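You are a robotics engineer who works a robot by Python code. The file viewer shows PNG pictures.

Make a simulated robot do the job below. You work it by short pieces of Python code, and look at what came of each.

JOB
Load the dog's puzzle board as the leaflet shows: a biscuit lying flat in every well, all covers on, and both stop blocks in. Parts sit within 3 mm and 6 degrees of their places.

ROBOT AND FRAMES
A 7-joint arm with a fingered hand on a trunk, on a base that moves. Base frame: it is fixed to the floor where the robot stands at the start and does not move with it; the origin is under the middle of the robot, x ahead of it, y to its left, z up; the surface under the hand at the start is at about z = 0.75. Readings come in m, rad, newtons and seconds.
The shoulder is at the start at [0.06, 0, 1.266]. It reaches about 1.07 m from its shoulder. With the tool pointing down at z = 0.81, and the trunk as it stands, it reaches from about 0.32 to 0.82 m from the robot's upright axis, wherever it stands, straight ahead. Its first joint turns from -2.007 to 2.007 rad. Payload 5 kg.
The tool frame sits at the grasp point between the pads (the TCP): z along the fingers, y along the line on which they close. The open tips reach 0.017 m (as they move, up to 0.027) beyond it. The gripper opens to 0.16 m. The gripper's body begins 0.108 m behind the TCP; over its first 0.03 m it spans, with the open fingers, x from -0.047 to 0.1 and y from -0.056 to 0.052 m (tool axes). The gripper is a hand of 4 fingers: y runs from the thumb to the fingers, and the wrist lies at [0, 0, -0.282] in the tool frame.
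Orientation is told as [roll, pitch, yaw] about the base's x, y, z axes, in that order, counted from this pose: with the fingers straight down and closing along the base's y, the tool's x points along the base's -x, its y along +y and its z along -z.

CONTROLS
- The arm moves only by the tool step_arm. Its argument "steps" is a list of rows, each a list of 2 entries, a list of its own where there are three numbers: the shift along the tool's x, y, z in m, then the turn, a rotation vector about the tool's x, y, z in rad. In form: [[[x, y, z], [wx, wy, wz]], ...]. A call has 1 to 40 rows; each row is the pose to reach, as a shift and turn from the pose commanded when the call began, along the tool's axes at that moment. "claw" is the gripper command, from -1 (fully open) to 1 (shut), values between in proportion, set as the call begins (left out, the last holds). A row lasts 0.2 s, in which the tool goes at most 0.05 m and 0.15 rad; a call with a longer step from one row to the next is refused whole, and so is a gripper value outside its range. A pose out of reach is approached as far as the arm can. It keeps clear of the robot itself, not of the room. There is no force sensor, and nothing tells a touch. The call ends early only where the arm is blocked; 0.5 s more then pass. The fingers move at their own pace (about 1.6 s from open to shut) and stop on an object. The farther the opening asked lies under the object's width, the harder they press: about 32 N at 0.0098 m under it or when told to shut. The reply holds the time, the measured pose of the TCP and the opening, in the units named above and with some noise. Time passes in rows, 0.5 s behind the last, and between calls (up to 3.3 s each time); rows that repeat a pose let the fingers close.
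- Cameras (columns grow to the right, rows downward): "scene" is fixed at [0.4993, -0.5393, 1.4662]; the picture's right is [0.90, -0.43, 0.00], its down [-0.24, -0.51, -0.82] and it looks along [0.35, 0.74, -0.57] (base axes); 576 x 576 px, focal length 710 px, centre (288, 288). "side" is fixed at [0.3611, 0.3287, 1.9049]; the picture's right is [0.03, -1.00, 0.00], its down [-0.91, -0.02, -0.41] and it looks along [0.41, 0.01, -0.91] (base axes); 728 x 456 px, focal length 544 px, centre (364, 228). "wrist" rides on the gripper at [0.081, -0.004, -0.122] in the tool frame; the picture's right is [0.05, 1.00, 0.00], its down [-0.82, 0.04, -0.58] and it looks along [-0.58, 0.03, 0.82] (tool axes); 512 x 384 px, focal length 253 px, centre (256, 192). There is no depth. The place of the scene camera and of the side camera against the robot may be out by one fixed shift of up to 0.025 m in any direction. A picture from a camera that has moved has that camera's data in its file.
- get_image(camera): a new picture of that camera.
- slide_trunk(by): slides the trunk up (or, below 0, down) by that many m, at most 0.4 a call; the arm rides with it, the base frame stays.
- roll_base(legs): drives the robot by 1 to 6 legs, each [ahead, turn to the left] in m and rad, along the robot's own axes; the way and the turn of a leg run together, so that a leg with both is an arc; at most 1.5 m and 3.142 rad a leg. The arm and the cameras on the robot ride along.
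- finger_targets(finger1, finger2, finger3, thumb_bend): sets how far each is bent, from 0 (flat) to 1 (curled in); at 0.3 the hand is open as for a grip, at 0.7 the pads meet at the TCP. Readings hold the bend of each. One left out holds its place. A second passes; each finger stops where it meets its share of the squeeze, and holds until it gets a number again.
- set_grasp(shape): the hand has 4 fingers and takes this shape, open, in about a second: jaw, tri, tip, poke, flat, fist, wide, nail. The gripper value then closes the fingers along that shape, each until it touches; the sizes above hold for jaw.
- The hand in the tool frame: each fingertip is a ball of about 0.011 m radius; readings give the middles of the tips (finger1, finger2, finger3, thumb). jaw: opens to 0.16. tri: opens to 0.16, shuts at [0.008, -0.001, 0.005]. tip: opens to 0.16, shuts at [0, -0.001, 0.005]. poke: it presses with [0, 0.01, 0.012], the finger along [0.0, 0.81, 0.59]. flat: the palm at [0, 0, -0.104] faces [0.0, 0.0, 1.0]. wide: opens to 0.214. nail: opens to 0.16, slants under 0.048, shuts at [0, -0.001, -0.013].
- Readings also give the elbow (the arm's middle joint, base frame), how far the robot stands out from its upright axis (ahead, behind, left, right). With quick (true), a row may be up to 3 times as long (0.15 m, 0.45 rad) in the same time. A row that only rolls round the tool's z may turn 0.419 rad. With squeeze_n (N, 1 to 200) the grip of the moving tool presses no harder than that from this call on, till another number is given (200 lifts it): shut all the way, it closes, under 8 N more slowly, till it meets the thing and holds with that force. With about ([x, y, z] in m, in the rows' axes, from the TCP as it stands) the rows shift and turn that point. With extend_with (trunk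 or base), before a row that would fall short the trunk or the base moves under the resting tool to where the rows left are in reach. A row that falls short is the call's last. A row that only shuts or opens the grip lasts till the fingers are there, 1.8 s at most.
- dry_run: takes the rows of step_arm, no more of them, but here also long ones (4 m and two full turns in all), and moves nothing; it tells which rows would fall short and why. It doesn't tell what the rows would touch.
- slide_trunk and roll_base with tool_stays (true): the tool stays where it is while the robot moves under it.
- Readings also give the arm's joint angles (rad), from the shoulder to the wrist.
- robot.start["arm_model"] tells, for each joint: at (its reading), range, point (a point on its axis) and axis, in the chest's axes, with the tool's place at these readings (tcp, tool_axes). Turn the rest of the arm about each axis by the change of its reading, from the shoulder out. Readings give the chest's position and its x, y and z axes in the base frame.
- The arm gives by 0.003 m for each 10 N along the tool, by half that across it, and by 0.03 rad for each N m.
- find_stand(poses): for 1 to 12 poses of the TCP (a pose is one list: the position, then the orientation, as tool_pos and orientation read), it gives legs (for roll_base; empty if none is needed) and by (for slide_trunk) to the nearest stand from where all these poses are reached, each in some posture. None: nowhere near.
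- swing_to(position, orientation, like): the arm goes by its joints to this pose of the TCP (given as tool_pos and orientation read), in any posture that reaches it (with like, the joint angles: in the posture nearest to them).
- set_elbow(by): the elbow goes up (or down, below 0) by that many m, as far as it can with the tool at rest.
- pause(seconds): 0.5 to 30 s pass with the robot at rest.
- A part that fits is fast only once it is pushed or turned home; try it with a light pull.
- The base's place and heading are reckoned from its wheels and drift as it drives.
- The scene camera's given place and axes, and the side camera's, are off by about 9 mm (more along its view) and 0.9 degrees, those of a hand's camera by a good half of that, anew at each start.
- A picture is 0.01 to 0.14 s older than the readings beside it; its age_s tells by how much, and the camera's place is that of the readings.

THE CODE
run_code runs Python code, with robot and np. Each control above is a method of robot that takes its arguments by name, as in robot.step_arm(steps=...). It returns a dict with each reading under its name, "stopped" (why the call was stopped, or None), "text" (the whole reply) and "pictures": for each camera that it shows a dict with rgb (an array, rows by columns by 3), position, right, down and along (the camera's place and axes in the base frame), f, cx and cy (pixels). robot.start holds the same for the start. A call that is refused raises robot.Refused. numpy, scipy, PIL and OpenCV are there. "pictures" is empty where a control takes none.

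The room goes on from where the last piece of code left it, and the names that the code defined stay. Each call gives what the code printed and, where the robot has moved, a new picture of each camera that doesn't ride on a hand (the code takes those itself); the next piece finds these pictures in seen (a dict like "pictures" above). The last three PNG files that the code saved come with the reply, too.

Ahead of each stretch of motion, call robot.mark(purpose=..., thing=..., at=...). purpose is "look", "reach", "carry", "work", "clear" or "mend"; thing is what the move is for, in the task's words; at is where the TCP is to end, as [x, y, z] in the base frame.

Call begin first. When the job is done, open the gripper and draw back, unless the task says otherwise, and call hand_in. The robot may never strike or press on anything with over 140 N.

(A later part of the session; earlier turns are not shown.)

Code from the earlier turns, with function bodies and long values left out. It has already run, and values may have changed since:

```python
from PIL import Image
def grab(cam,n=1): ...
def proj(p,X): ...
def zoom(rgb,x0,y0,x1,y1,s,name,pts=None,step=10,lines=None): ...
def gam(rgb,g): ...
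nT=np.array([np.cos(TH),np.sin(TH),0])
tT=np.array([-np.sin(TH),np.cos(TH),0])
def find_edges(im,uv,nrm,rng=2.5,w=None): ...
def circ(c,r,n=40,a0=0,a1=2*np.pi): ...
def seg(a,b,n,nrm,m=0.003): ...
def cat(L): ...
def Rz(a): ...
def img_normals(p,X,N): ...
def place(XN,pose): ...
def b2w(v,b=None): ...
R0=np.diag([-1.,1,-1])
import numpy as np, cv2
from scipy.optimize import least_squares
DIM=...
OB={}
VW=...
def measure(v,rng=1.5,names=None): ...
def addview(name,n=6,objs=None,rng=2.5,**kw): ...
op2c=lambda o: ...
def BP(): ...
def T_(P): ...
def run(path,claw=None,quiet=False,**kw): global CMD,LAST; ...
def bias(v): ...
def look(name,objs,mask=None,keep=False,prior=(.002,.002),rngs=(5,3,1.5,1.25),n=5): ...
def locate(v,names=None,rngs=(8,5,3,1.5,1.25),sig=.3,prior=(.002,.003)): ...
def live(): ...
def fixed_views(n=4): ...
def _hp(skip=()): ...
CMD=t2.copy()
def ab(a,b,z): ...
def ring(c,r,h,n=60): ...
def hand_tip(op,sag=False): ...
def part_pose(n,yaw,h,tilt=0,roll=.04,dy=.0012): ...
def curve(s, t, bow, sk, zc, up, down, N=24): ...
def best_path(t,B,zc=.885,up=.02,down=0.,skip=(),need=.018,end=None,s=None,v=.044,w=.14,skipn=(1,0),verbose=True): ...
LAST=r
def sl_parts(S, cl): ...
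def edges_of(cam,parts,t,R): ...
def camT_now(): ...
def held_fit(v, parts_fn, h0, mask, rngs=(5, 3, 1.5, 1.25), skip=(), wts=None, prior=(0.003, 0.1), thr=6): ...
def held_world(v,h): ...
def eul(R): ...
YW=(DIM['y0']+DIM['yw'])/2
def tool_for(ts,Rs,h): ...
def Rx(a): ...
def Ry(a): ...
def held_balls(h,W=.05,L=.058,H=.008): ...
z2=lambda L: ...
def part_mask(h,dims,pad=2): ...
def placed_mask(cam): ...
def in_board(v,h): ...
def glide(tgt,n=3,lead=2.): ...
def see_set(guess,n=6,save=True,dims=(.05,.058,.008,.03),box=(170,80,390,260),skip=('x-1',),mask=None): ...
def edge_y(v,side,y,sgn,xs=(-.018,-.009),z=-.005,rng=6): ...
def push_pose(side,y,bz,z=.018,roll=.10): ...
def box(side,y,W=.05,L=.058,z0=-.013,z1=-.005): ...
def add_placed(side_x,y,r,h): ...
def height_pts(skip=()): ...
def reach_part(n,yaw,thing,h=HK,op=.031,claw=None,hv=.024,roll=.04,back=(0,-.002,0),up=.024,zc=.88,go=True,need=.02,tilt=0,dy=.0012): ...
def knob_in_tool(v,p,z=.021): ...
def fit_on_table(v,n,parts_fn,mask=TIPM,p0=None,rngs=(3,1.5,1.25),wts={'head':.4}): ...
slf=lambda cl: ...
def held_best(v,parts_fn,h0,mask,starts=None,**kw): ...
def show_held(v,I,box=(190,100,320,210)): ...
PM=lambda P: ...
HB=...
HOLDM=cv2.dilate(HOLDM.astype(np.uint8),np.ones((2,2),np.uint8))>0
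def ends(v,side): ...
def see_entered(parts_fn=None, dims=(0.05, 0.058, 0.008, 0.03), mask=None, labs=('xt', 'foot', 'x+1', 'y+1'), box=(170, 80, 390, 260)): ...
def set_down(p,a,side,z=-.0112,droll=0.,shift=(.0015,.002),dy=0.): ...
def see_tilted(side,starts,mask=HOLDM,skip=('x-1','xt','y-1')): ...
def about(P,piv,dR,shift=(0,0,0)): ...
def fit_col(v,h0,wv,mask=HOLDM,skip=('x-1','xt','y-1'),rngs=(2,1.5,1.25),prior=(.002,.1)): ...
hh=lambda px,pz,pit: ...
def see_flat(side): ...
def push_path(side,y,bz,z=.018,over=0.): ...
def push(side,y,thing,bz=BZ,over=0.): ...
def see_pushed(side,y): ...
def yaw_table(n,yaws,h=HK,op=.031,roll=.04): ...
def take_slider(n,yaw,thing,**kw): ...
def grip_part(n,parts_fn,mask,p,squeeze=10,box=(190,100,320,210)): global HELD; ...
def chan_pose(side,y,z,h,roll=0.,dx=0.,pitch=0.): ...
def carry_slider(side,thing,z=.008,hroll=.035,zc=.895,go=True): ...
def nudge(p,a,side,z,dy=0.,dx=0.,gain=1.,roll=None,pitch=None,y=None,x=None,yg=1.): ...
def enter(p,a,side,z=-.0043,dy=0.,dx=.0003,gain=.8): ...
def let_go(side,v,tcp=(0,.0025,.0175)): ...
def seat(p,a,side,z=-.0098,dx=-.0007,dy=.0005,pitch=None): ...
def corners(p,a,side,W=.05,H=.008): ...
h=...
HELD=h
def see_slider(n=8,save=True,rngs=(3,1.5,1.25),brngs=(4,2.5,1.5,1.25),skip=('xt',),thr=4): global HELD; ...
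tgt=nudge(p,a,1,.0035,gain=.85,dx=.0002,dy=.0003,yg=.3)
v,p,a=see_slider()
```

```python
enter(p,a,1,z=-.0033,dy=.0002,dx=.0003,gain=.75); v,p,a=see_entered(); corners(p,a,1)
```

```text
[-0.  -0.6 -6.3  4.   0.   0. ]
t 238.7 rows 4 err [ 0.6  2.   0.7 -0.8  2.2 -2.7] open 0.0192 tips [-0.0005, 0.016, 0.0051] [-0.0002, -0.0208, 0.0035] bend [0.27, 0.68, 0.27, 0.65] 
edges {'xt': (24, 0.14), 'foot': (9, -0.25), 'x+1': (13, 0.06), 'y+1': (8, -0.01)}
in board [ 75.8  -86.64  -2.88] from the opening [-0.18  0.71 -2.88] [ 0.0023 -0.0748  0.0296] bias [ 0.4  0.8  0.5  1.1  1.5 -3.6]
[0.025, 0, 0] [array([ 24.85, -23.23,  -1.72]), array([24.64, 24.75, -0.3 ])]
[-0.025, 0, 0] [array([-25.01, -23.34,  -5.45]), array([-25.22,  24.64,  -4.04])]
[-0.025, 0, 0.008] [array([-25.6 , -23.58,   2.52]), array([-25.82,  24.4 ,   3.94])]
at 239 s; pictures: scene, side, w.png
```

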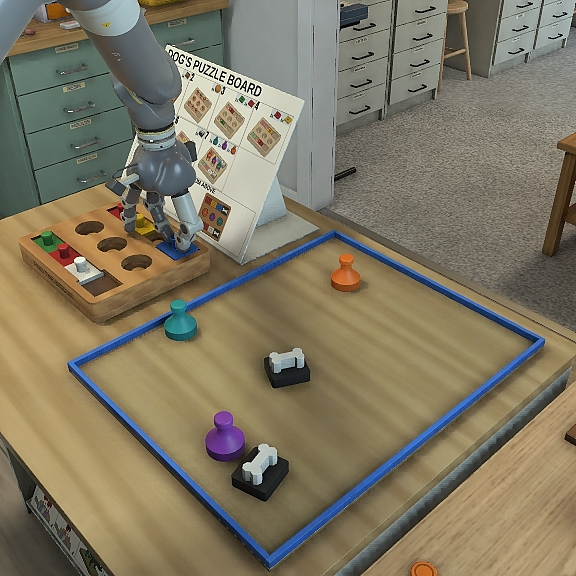

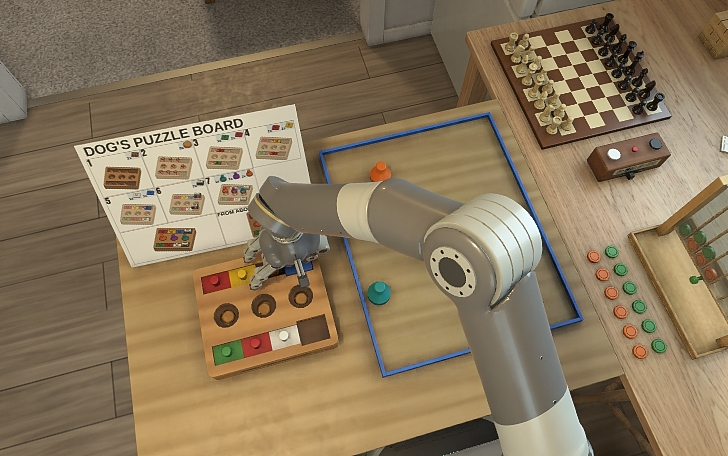

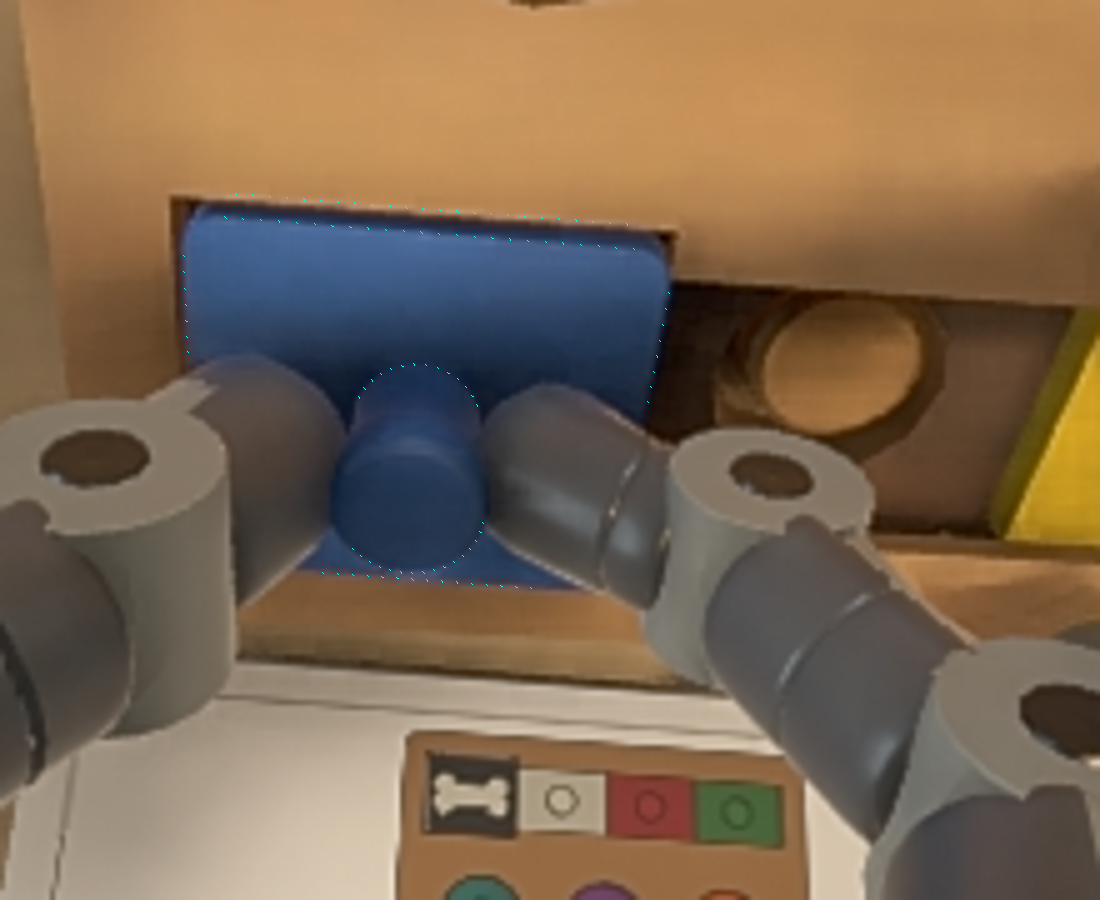

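```python
path=[nudge(p,a,1,z,dx=dx,dy=.0005,yg=0,roll=ro) for z,dx,ro in((-.0038,-.0002,None),(-.0043,-.0007,None),(-.0053,-.0009,None),(-.0065,-.0009,a[2]+.01),(-.0078,-.0007,a[2]+.02))]
run(path); v,p,a=see_entered(); corners(p,a,1)
```

```text
t 240.0 rows 5 err [ 0.1  0.2 -0.1 -0.9  2.9  1.3] open 0.0192 tips [-0.0005, 0.016, 0.0051] [-0.0002, -0.0208, 0.0035] bend [0.27, 0.68, 0.27, 0.65] 
edges {'xt': (12, -0.81), 'foot': (9, -0.26), 'x+1': (7, 0.89), 'y+1': (8, 0.14)}
in board [ 75.2  -87.25  -8.03] from the opening [-0.78  0.1  -8.03] [-0.0005 -0.0791  0.0511] bias [ 0.4  0.3  0.3 -1.7  5.9 -2.3]
[0.025, 0, 0] [array([ 24.22, -23.89,  -7.27]), array([24.05, 24.05, -4.83])]
[-0.025, 0, 0] [array([-25.62, -23.86, -11.22]), array([-25.79,  24.08,  -8.78])]
[-0.025, 0, 0.008] [array([-26.25, -24.27,  -3.26]), array([-26.42,  23.67,  -0.82])]
at 240 s; pictures: scene, side, w.png
```

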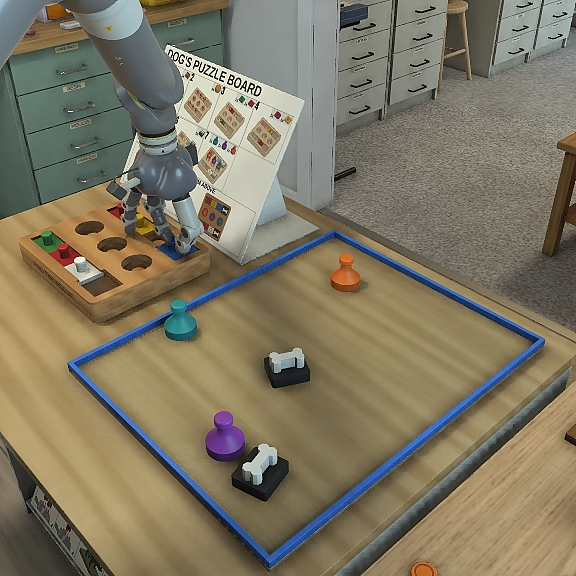

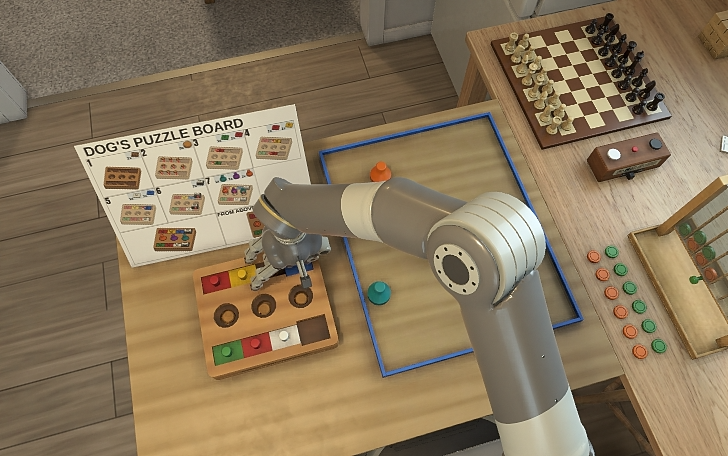

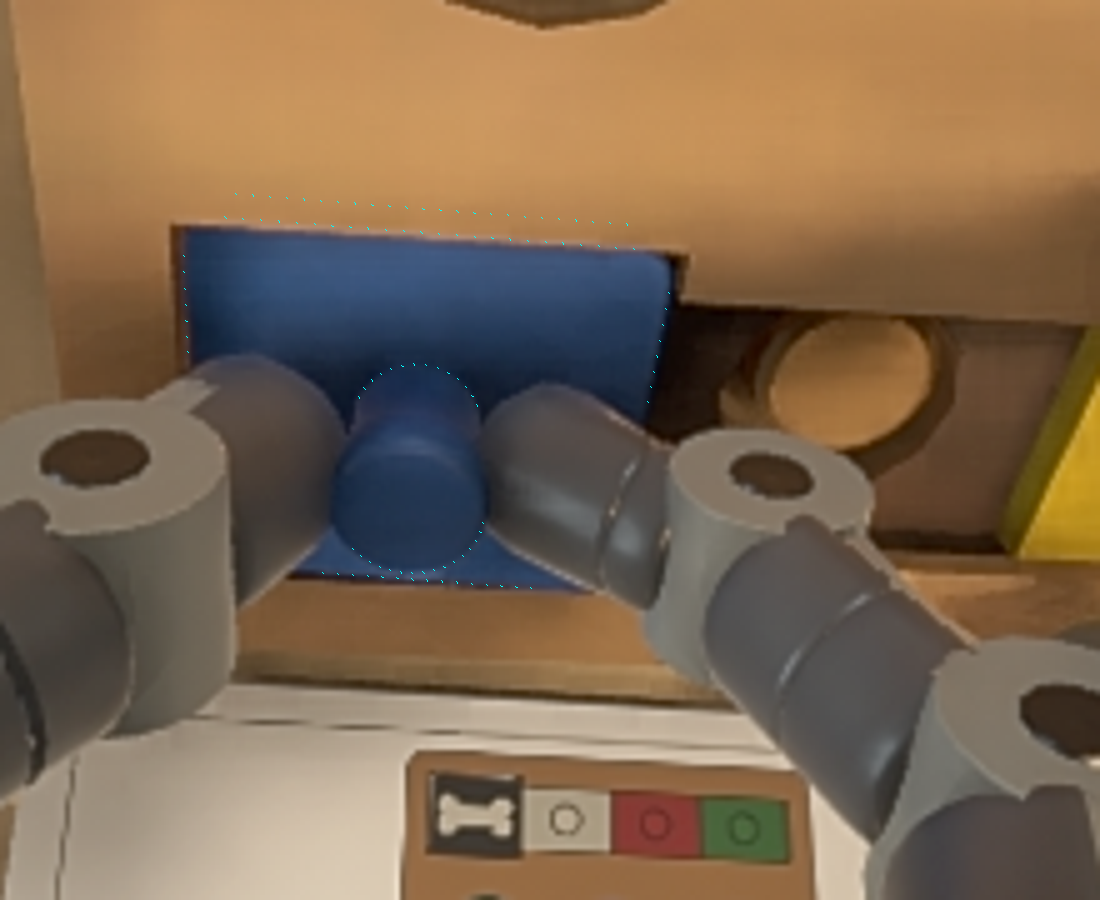

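```python
tgt=nudge(p,a,1,-.0093,dx=0.0001,dy=.0005,yg=0,pitch=-.035,roll=a[2]+.005); run(glide(tgt,2,lead=1))
v,p,a=see_entered(); corners(p,a,1)
assert p[2]<-.0082
v=let_go(1,v,tcp=(0,.0022,.017))
```

```text
t 240.9 rows 2 err [-0.2  0.3 -0.4 -3.   5.9  1.4] open 0.0192 tips [-0.0005, 0.016, 0.0051] [-0.0002, -0.0208, 0.0035] bend [0.27, 0.68, 0.27, 0.65] 
edges {'xt': (24, 0.18), 'foot': (6, -0.18), 'x+1': (12, 0.29), 'y+1': (8, 0.17)}
in board [ 75.75 -86.51  -9.15] from the opening [-0.23  0.84 -9.15] [ 0.0007 -0.0393  0.0561] bias [-0.2  0.5  0.5 -0.5 10.3 -2.4]
[0.025, 0, 0] [array([ 24.82, -23.1 ,  -9.51]), array([24.68, 24.82, -6.82])]
[-0.025, 0, 0] [array([-25.14, -23.14, -11.47]), array([-25.29,  24.78,  -8.78])]
[-0.025, 0, 0.008] [array([-25.46, -23.59,  -3.49]), array([-25.6 ,  24.34,  -0.8 ])]
[1.  1.8 2.5]
t 241.7 rows 2 err [-0.3 -0.5  0.7 -2.   8.9  1.4] open 0.0262 tips [0.0004, 0.02, 0.0043] [-0.0001, -0.0251, 0.0042] bend [0.27, 0.65, 0.27, 0.63] 
TCP [ 0.8  1.1 17.1] bias [ 1.1  0.1  0.5 -1.  10.1 -2.2]
at 242 s; pictures: scene, side, w.png
```

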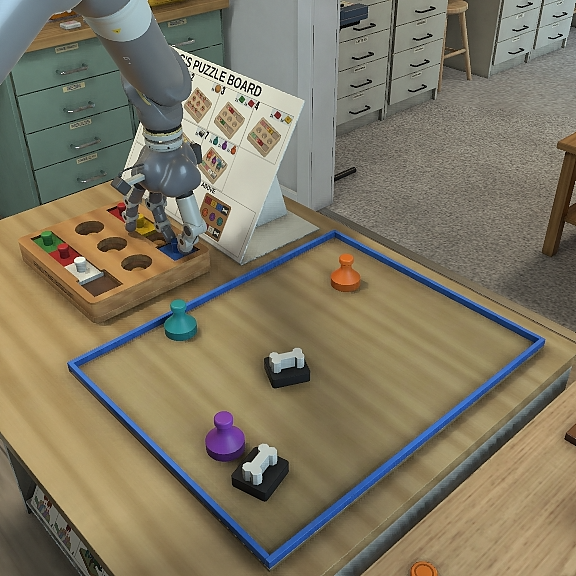

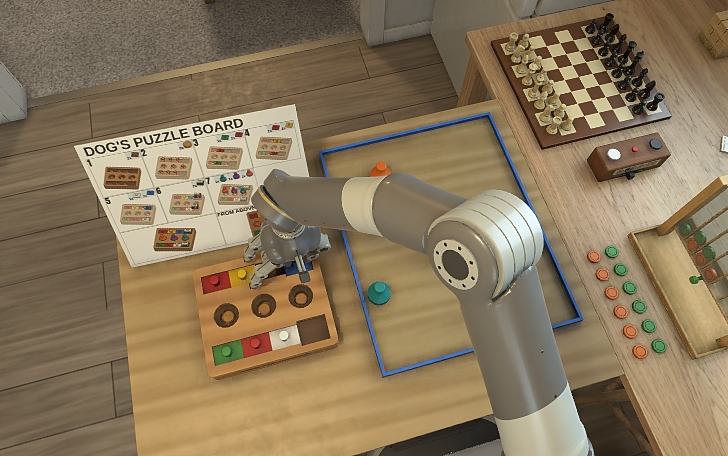

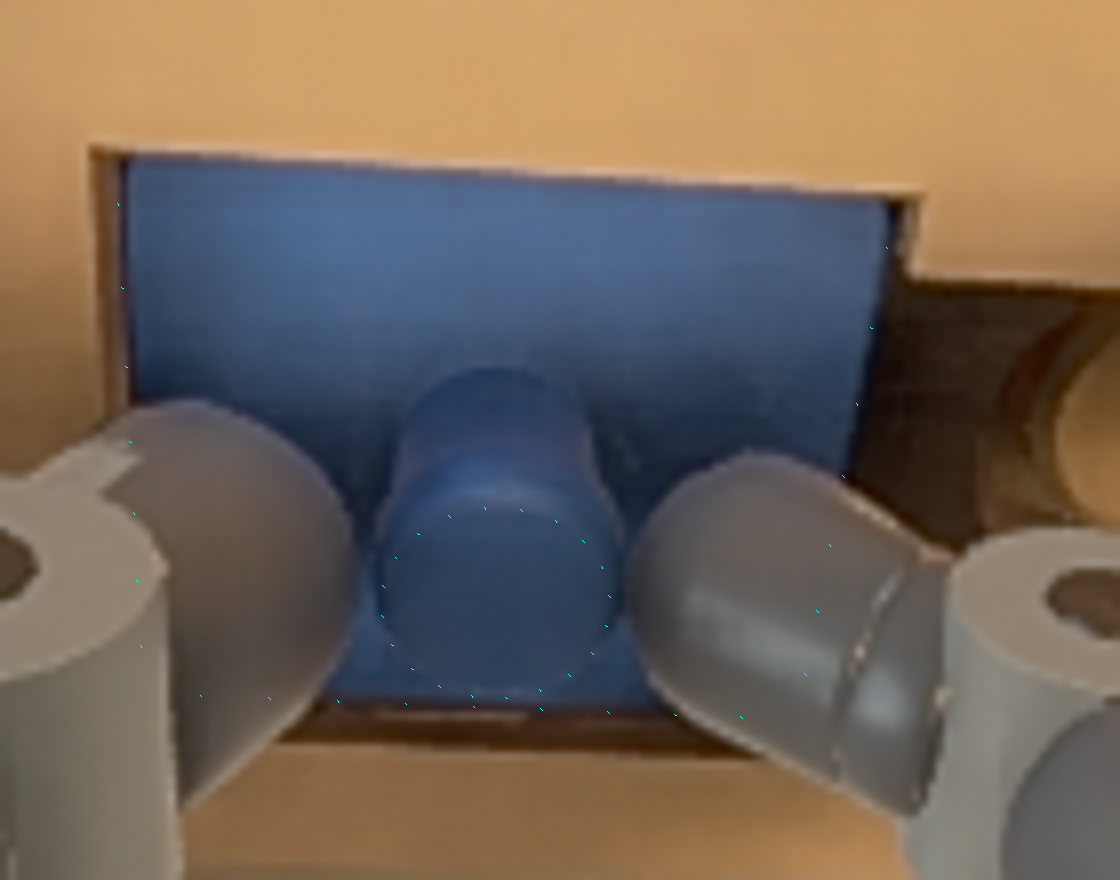

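```python
v=push(1,-.0277,'blue slider',bz=np.array([.0003,.0002,0]))
```

```text
7 [ 5.2  5.9 16.3 20.7  9.9  3.7  2.5]
t 243.6 rows 7 err [ 0.4  2.1 -0.8 -1.8  2.  -4. ] open 0.0307 tips [-0.0003, 0.0245, 0.0064] [0.0003, -0.0289, 0.0045] bend [0.02, 0.63, 0.03, 0.62] 
TCP [ 76.8 -21.9  18.5] 0.14 111
slider middle at -27.6 wanted -27.7 [-56.2 -56.3 -56.3 -56.3 -56.3 -56.3 -56.2 -56.2] [32. 34. 33. 32. 31. 32. 32. 33.]
board moved by [0.1 0.  0.2] (np.float64(0.07356829780808288), 513)
at 244 s; pictures: scene, side, w.png
```

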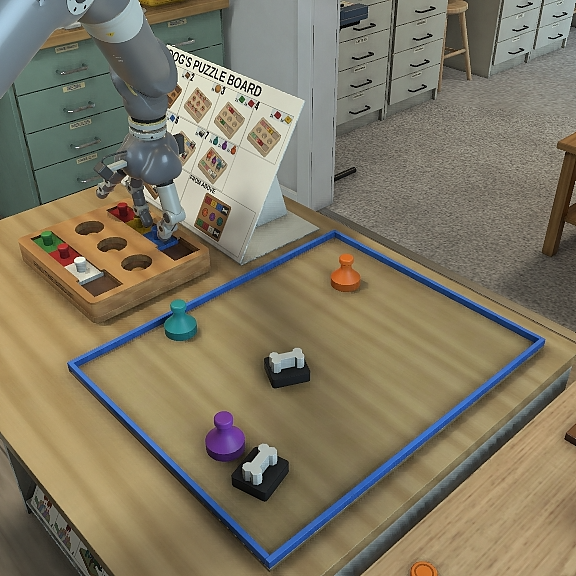

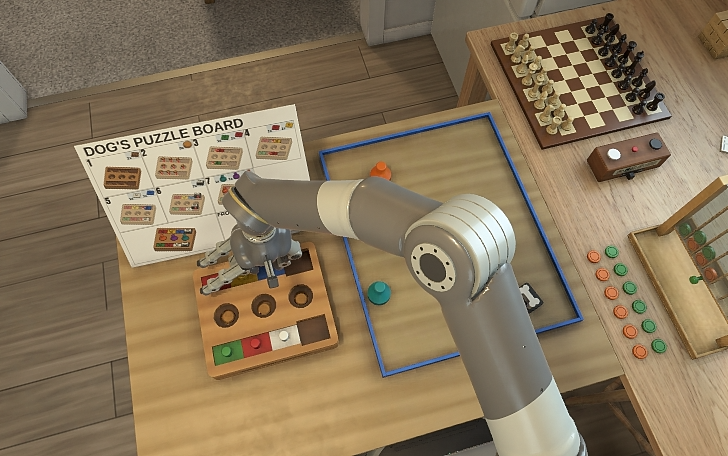

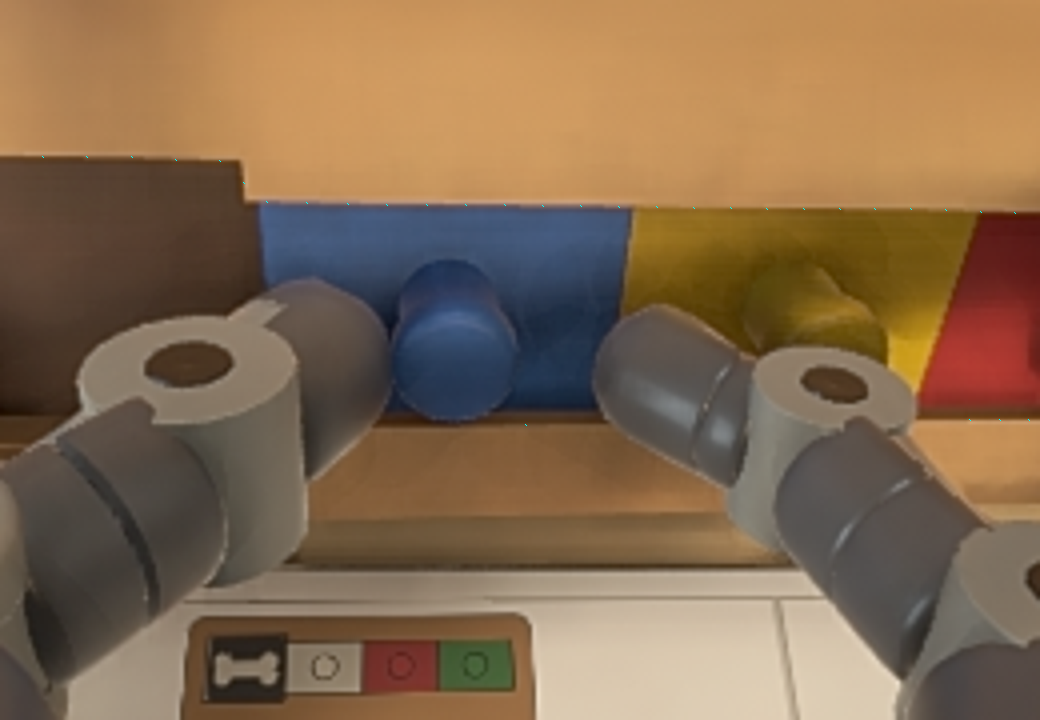

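```python
vs=fixed_views(10)
a_=zoom(gam(vs[0]['rgb'],.9),225,435,295,505,8,None,step=0); b_=zoom(gam(vs[0]['rgb'],.9),255,335,325,405,8,None,step=0)
Image.fromarray(np.hstack([np.array(a_),np.array(b_)])).save('s.png')
zoom(VW['S0']['rgb'],160,120,250,190,12,'l.png',step=0)
print([ (k,VW[k].get('objs')) for k in VW if k in('Wa','W0','Ws')][:1])
for k in VW:
    c=VW[k]['cam']; out=[]
    for n in('blkM','blkN2'):
        X=np.r_[OB[n]['p'][:2],DIM['zt']+.03]; z=(X-c['position'])@c['along']; uv=proj(c,X)
        if z>0 and 30<uv[0]<480 and 30<uv[1]<350: out.append((n,round(z,2),uv.round()))
    print(k,out)
L=np.array([b2w([0,0,0],BP())])
for k in VW:
    c=VW[k]['cam']; X=nT*1.03+tT*.33+[0,0,DIM['zt']+.13]; z=(X-c['position'])@c['along']; print(k,round(z,2),proj(c,X).round(),end='; ')
```

```text
[('Wa', ['b1', 'b2', 'b3', 'b4', 'b5', 'b8', 'b9', 'redN', 'redF', 'blue', 'green', 'yellow', 'white', 'blkM', 'blkN', 'purple', 'orange', 'tray'])]
S0 []
D0 [('blkM', np.float64(1.19), array([452., 246.]))]
Wa [('blkM', np.float64(0.45), array([330., 169.])), ('blkN2', np.float64(0.36), array([271.,  73.]))]
W0 [('blkM', np.float64(0.57), array([402., 252.])), ('blkN2', np.float64(0.51), array([347., 212.]))]
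Wb [('blkM', np.float64(0.33), array([358., 228.])), ('blkN2', np.float64(0.24), array([280., 106.]))]
Wc []
Wd []
We []
Wf []
Wg []
Wh []
Wi []
Wj []
Wk []
Ws []
Wy2 []
S0 1.32 [212. 154.]; D0 1.13 [230. 189.]; Wa 0.5 [537. 296.]; W0 0.55 [624. 318.]; Wb 0.38 [627. 387.]; Wc -0.14 [-779.  684.]; Wd -0.19 [-462.  534.]; We -0.19 [-475.  541.]; Wf -0.14 [-722.  720.]; Wg 0.28 [170. 438.]; Wh 0.25 [157. 492.]; Wi 0.25 [157. 491.]; Wj -0.03 [-3943.  1258.]; Wk -0.07 [-1818.   651.]; Ws 0.22 [328. 445.]; Wy2 0.18 [364. 400.];
at 244 s; pictures: s.png, l.png
```

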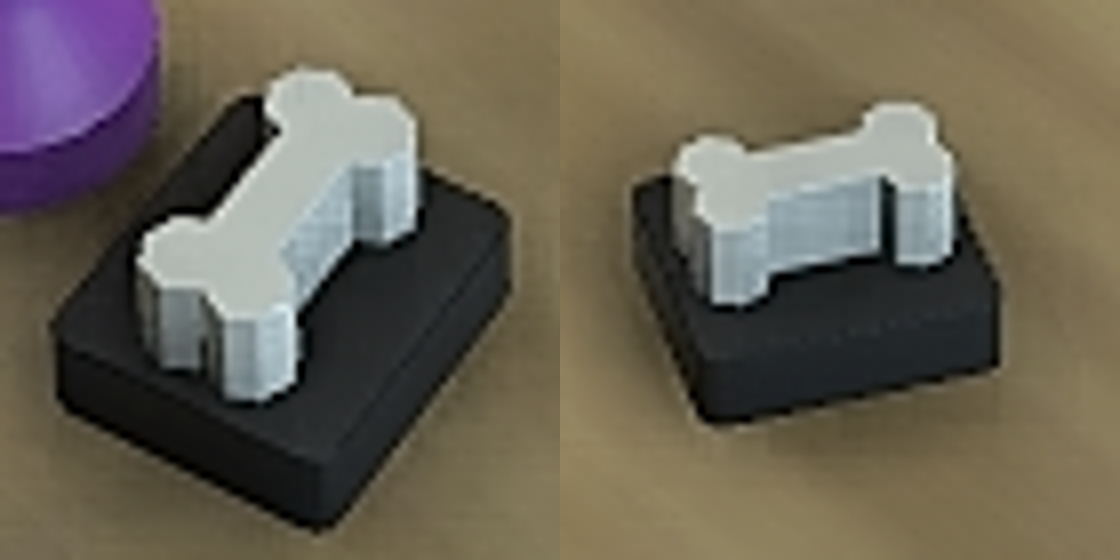

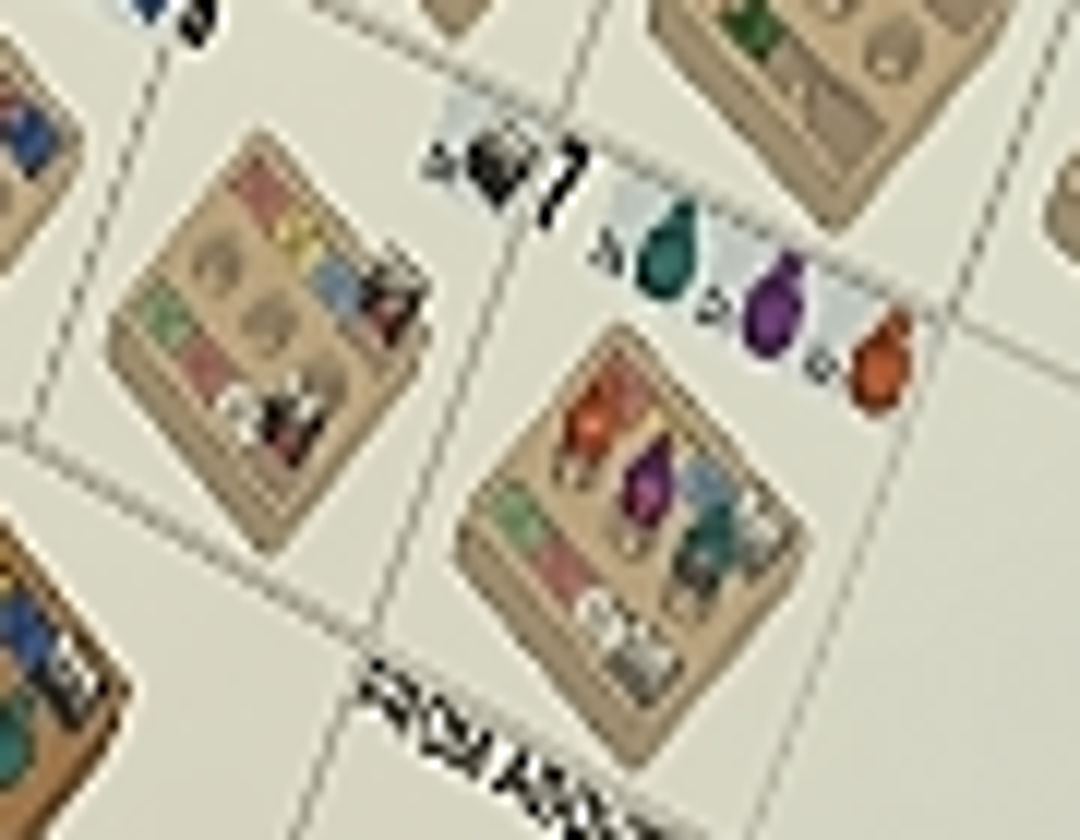

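```python
BM=dict(W=DIM['bW'],L=DIM['bL'],H=DIM['bH'],bH=.032,a=.017,c=.0065,r=.007,w=.006)
def bone(S,n=10):
    out=[]
    for i in(-1,1):
        for j in(-1,1):
            a0=np.arctan2(j,i*1.3); out.append(circ([i*S['c'],j*S['a'],S['bH']],S['r'],n,a0-1.3,a0+1.3))
        out.append(seg([i*S['w'],-.009,S['bH']],[i*S['w'],.009,S['bH']],8,[i,0,0],.001))
    return cat(out)
views=[(vs[0],'blkM'),(vs[0],'blkN2'),(vs[1],'blkM'),(VW['Wb'],'blkM'),(VW['Wa'],'blkM'),(VW['D0'],'blkM')]
ks=['bH','a','c','r','w']; x=np.array([BM[k] for k in ks])
for rng in(2,2,1.5,1.25,1.25):
    E=[]
    mdl=lambda x,n:place(bone(dict(zip(ks,x))),np.r_[OB[n]['p'][:2],DIM['zt'],OB[n]['p'][2]])
    for w_,n in views:
        X,N=mdl(x,n); uv,nn=img_normals(w_['cam'],X,N); e,m=find_edges(w_['im'],uv,nn,rng,w=[-.58,-.58,-.58]); E.append((w_['cam'],n,e,nn,m>12))
    s=least_squares(lambda y:np.concatenate([((proj(c,mdl(y,n)[0])-e)*nn).sum(1)[ok] for c,n,e,nn,ok in E]),x,loss='cauchy',f_scale=.4,x_scale=1e-3); x=s.x
print(dict(zip(ks,(x*1000).round(1))),np.median(np.abs(s.fun)),len(s.fun)); BM.update(zip(ks,x))
a_=zoom(gam(vs[0]['rgb'],.9),225,435,295,505,8,None,step=0,lines=[[q,q+.15] for q in proj(vs[0]['cam'],mdl(x,'blkN2')[0])]); b_=zoom(VW['Wb']['rgb'],323,193,393,263,8,None,step=0,lines=[[q,q+.15] for q in proj(VW['Wb']['cam'],mdl(x,'blkM')[0])])
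Image.fromarray(np.hstack([np.array(a_),np.array(b_)])).save('s.png')
```

```text
{'bH': np.float64(33.3), 'a': np.float64(16.9), 'c': np.float64(5.5), 'r': np.float64(6.8), 'w': np.float64(6.5)} 0.10090557034322123 271
at 244 s; pictures: s.png
```

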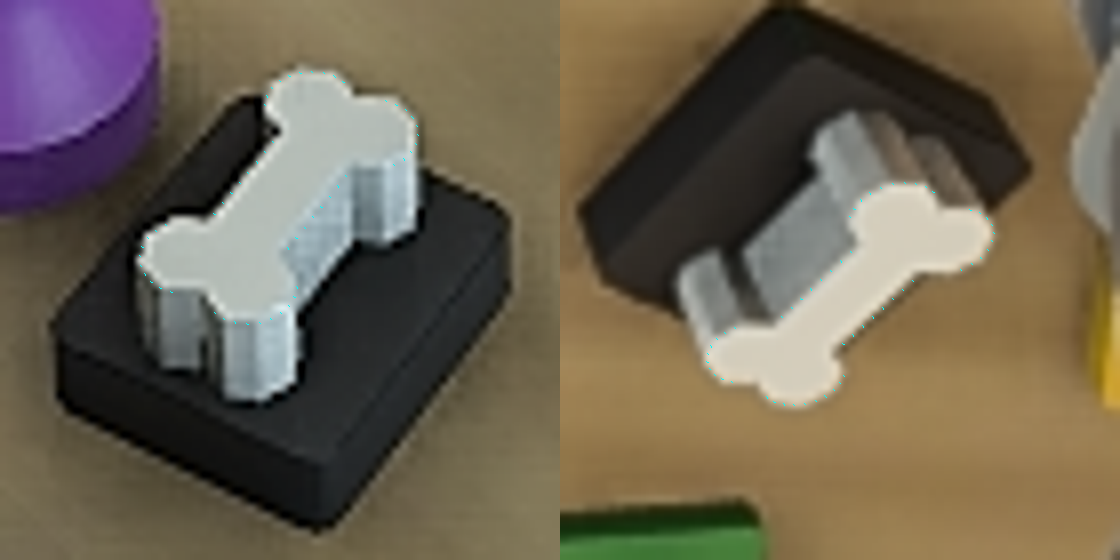

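```python
HBK=.0345
print(OB['blkM']['p'],OB['blkN2']['p'])
yaw_table('blkM',[1.3,1.41,1.41-np.pi],h=HBK,op=.06,roll=.05); yaw_table('blkN2',[-1.05,-.984,-.9,-.984+np.pi],h=HBK,op=.06,roll=.05)
g,path=reach_part('blkM',1.415,'stop block',h=HBK,op=.06,roll=.05,go=False,hv=.022,dy=.0012); print(path.round(3))
```

```text
[0.82307598 0.13254059 1.41779674] [ 0.71369574 -0.02330205 -0.9843095 ]
1.3 [(np.float64(71.3), 'purple'), (np.float64(60.5), 'purple')]
1.41 [(np.float64(59.3), 'purple'), (np.float64(50.8), 'purple')]
-1.73 [(np.float64(95.5), 'purple'), (np.float64(95.5), 'purple')]
-1.05 [(np.float64(23.4), 'tray'), (np.float64(23.4), 'tray')]
-0.98 [(np.float64(23.9), 'tray'), (np.float64(23.9), 'tray')]
-0.9 [(np.float64(24.7), 'tray'), (np.float64(24.7), 'tray')]
2.16 [(np.float64(27.9), 'tray'), (np.float64(14.3), 'tray')]
bow 0 skew 0 clear 0.0226 placed rows 12
whole way (0.0114, 'blkM', 10) every row is in reach
[[0.755 0.526 0.859 0.3   0.    0.1  ]
 [0.76  0.495 0.876 0.39  0.    0.096]
 [0.767 0.454 0.88  0.505 0.    0.091]
 [0.774 0.413 0.88  0.622 0.    0.085]
 [0.781 0.372 0.88  0.738 0.    0.08 ]
 [0.788 0.331 0.88  0.854 0.    0.075]
 [0.795 0.29  0.88  0.971 0.    0.07 ]
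 [0.802 0.249 0.88  1.087 0.    0.065]
 [0.809 0.207 0.88  1.203 0.    0.059]
 [0.816 0.167 0.872 1.317 0.    0.054]
 [0.821 0.137 0.854 1.402 0.    0.051]
 [0.822 0.133 0.843 1.415 0.    0.05 ]]
at 244 s; pictures: scene, side
```

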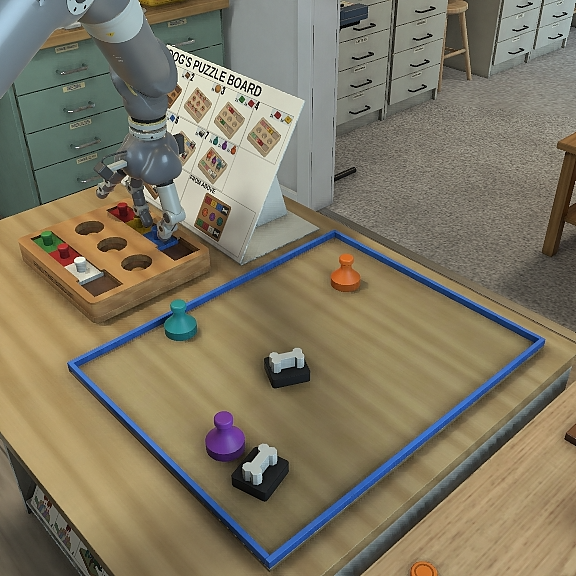

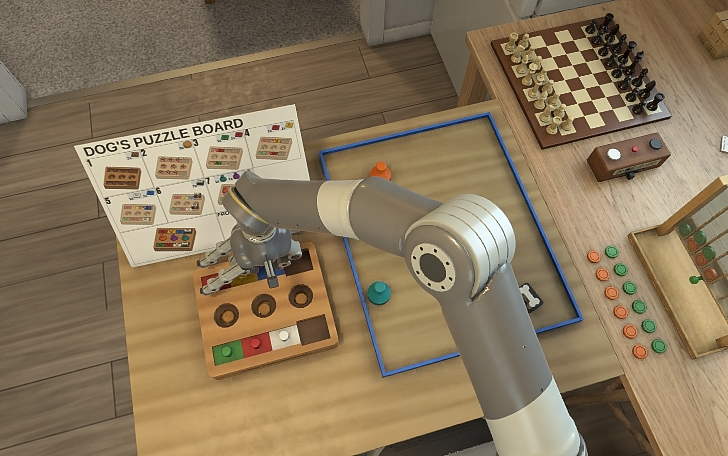

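```python
g,path=reach_part('blkM',1.415,'stop block',h=HBK,op=.06,claw=op2c(.062),roll=.05,hv=.022,dy=.0012,back=(0,-.005,0),up=.026)
w=grab('wrist',4); zoom(w['rgb'],0,0,512,384,2.5,'f.png',step=20); print(LAST['fingertips'])
```

```text
bow 0 skew 0 clear 0.0227 placed rows 12
whole way (0.0114, 'blkM', 10) every row is in reach
t 246.5 rows 12 err [-2.   1.1 -1.7  2.   4.  -1. ] open 0.0616 tips [-0.0004, 0.0415, 0.0058] [-0.0002, -0.0427, 0.0044] bend [0.01, 0.55, 0.02, 0.55] 
[[0.0302, 0.1243, -0.0155], [-0.0004, 0.0415, 0.0058], [-0.0299, 0.1238, -0.0152], [-0.0002, -0.0427, 0.0044]]
at 246 s; pictures: scene, side, f.png
```

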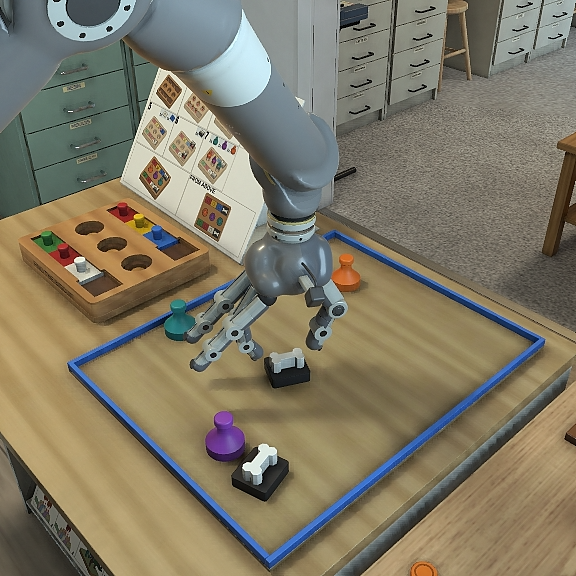

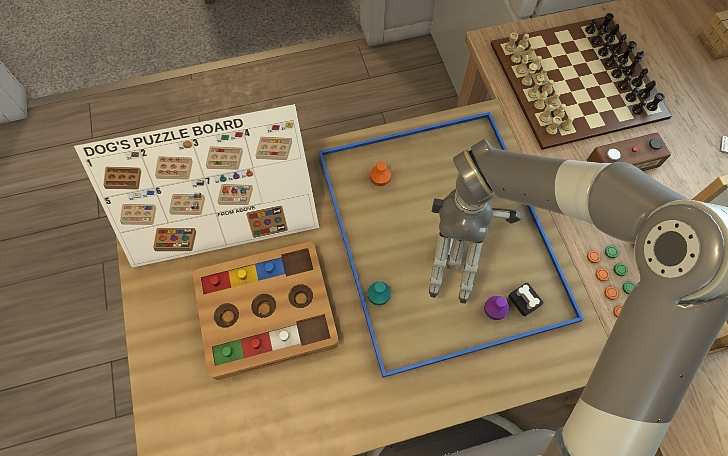

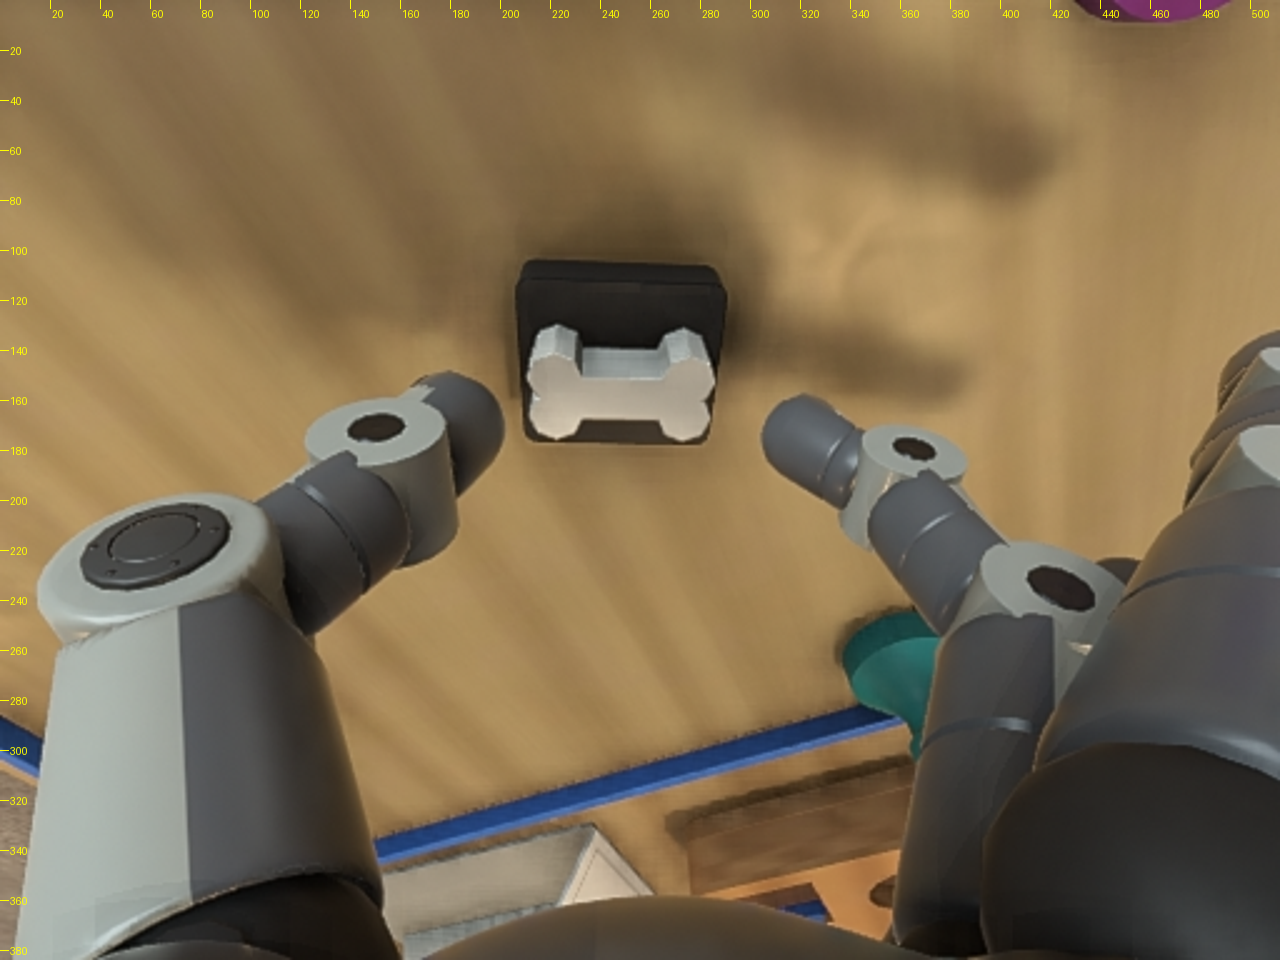

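```python
OP6=PM([[(204,170),(198,152),(180,145),(160,155),(125,165),(115,185),(90,195),(40,200),(10,230),(0,384),(165,384),(128,255),(160,232),(186,222),(186,198)],
 [(302,172),(308,158),(325,154),(345,165),(388,175),(390,212),(460,218),(480,150),(512,125),(512,384),(352,384),(366,255),(332,215),(308,192)],[(150,384),(200,362),(300,355),(380,365),(380,384)]])
vB=look('Wx',live(),OP6,n=12)
def blk_parts(S,cl):
    W,L,H=S['W'],S['L'],S['H']; out={}
    for e in(-1,1):
        vis=cl[0]*e>W/2
        out['x%+d'%e]=seg([e*W/2,-L/2,0 if vis else H],[e*W/2,L/2,0 if vis else H],24 if vis else 12,[e,0,0],.005 if vis else .019)
        if vis: out['xt']=seg([e*W/2,-L/2,H],[e*W/2,L/2,H],24,[e,0,0],.005)
        out['y%+d'%e]=seg([-W/2+.005,e*L/2,H],[-.006,e*L/2,H],12,[0,e,0],.0005)
    def octo(cx,cy,z,ks):
        V=lambda k:np.array([cx+S['r']*np.cos(k*np.pi/4),cy+S['r']*np.sin(k*np.pi/4),z]); return cat([seg(V(k),V(k+1),3,[np.cos((k+.5)*np.pi/4),np.sin((k+.5)*np.pi/4),0],.0011) for k in ks])
    out['bfar']=cat([octo(S['c'],j*S['a'],S['bH'],(-1,0,1) if j>0 else(-2,-1,0)) for j in(-1,1)]+[seg([S['w'],-.008,S['bH']],[S['w'],.008,S['bH']],10,[1,0,0],.0005)])
    out['bend']=cat([octo(-S['c'],j*S['a'],S['bH'],(1,2) if j>0 else(5,6)) for j in(-1,1)])
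    out['bfoot']=cat([octo(-S['c'],j*S['a'],H,(3,4)) for j in(-1,1)]+[seg([-S['w'],-.008,H],[-S['w'],.008,H],10,[-1,0,0],.0005)])
    out['bnear']=seg([-S['w'],-.008,S['bH']],[-S['w'],.008,S['bH']],10,[-1,0,0],.0005)
    return out
BM.update(r=.0071,H=.016,bH=.034); p0=OB['blkM']['p']; cl=Rz(p0[2]).T@(vB['cam']['position']-np.r_[p0[:2],DIM['zt']]); print(cl)
keys=['W','L','H','bH','a','c','r','w']; x=np.r_[p0,[BM[k] for k in keys]]; xp=x.copy()
def mdl(x): return edges_of(vB['cam'],blk_parts(dict(zip(keys,x[3:])),cl),np.r_[x[:2],DIM['zt']],Rz(x[2]))
for rng in(2,1.5,1.25,1.25):
    uv,n,lab=mdl(x); e,m=find_edges(vB['im'],uv,n,rng); ok=(m>3)&~OP6[e[:,1].astype(int),e[:,0].astype(int)]
    s=least_squares(lambda y:np.r_[((mdl(y)[0]-e)*n).sum(1)[ok],(y-xp)[3:]/.002*.2],x,loss='cauchy',f_scale=.25,x_scale=1e-3); x=s.x
print(dict(zip(keys,(x[3:]*1000).round(2))),((x[:3]-p0)*1000).round(2),np.median(np.abs(s.fun)))
for k in np.unique(lab): print(k,s.fun[:-8][lab[ok]==k].round(1))
zoom(gam(vB['rgb'],.55),195,95,305,185,11,'w.png',step=0,lines=[[q,q+.12] for q in mdl(x)[0]])
```

```text
Wx fit [ 0.5 -2.3 -0.7  0.5 -1.5  2.6] 0.18 90 bias [-1.1  0.5 -2.4  3.3  6.2 -3.3]
[-0.07880285 -0.00682     0.17849779]
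{'W': np.float64(48.56), 'L': np.float64(55.38), 'H': np.float64(17.52), 'bH': np.float64(34.33), 'a': np.float64(16.77), 'c': np.float64(5.45), 'r': np.float64(7.23), 'w': np.float64(6.23)} [ 0.05 -0.74 -0.85] 0.10743314420605815
bend [-1.1 -0.5 -0.1 -0.1 -0.1 -0.5 -0.1  0.1  0.2  0.3  0.2  0. ]
bfar [ 0.   0.   0.  -0.  -0.1  0.1  0.2  0.  -0.   0.1  0.1  0.1  0.1 -0.
 -0.1  0.1  0.1  0.5 -0.1 -0.1 -0.1 -0.  -0.  -0.  -0.   0.   0.1  0.1]
bfoot [-0.1  0.1 -0.1 -0.1 -0.1 -0.1  0.  -0.  -0.1 -0.1 -0.  -0.  -0.2 -0.2
 -0.2 -0.1  0.   0.1  0.1 -0.  -0.1 -0. ]
bnear [ 0.4  0.4  0.3  0.3  0.2  0.1 -0.1 -0.4]
x+1 [ 0.1  0.1  0.1  0.   0.   0.  -0.3 -0.3 -0.3 -0.4 -0.4 -0.4]
x-1 [ 0.1  0.2  0.1  0.  -0.  -0.1 -0.1 -0.2 -0.1  0.   0.2  0.1  0.  -0.
 -0.1 -0.2 -0.1 -0.2 -0.   0.1  0.1  0.1 -0.  -0.1]
xt [ 0.1  0.  -0.1 -0.1 -0.2  0.4  0.4  0.3  0.2  0.1 -0.  -0.2 -0.3 -0.3
  0.1  0.3  0.2  0.2  0.1  0.  -0.1 -0.2 -0.2  0.1]
y+1 [-0.1  0.1  0.1  0.  -0.2 -0.4 -0.1 -0.1 -0.2 -0.3 -0.3  0.2]
y-1 [ 0.1 -0.  -0.1  0.   0.1  0.2  0.2  0.1  0.1  0.  -0.  -0. ]
at 246 s; pictures: w.png
```

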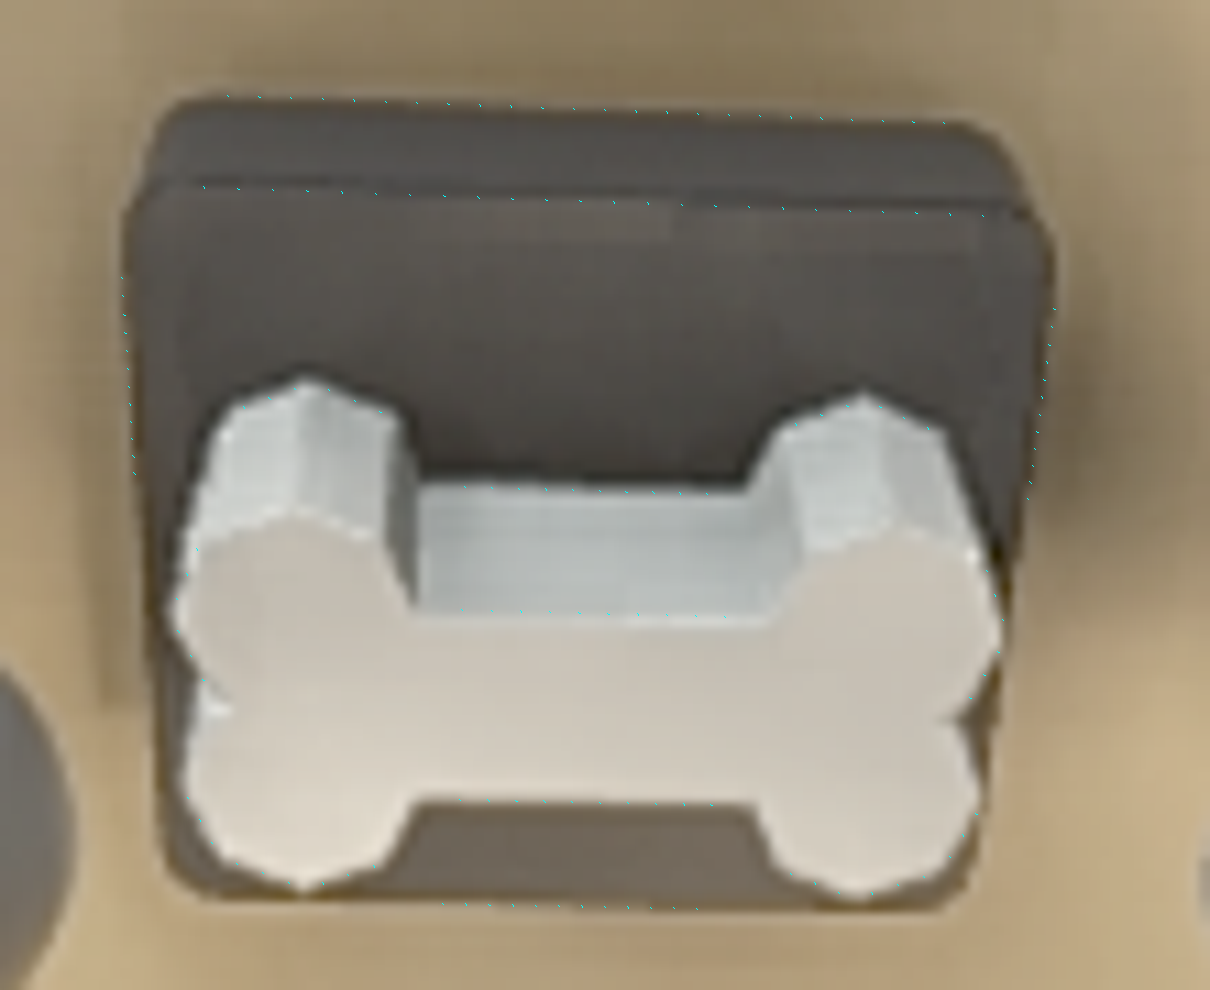

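```python
BM=dict(zip(keys,x[3:])); blf=lambda cl:blk_parts(BM,cl); OB['blkM']['p']=x[:3].copy(); HBK=.0342
g=part_pose('blkM',1.415,HBK,roll=.03,dy=.0012); bz=bias(vB); tgt=g.copy(); tgt[:3]-=np.array([bz[0]*.5,bz[1]*.5,-.0005])
run(glide(tgt,4))
vB2=look('Wx',[o for o in live() if o!='blkM'],OP6,n=10); p2=fit_on_table(vB2,'blkM',blf,mask=OP6,wts={'xt':.3,'bnear':.3}); k=knob_in_tool(vB2,p2,z=.030)
zoom(gam(vB2['rgb'],.6),170,85,340,215,7,'w.png',step=10); print(LAST['fingertips'])
```

```text
t 247.8 rows 4 err [-1.6  1.5 -0.8 -2.   2.  -2. ] open 0.0616 tips [-0.0004, 0.0415, 0.0058] [-0.0002, -0.0427, 0.0044] bend [0.01, 0.55, 0.01, 0.55] 
Wx fit [ 1.  -0.1  0.   0.3 -0.8  0.2] 0.39 34 bias [-0.2  2.4 -1.   1.4  3.7 -4.2]
blkM off by [0.2 1.6 2.1] res 0.1 153
knob in tool [ 0.5 -1.2  3.7] h 33.7
[[0.0302, 0.1243, -0.0155], [-0.0004, 0.0415, 0.0058], [-0.0302, 0.125, -0.0145], [-0.0002, -0.0427, 0.0044]]
at 248 s; pictures: scene, side, w.png
```

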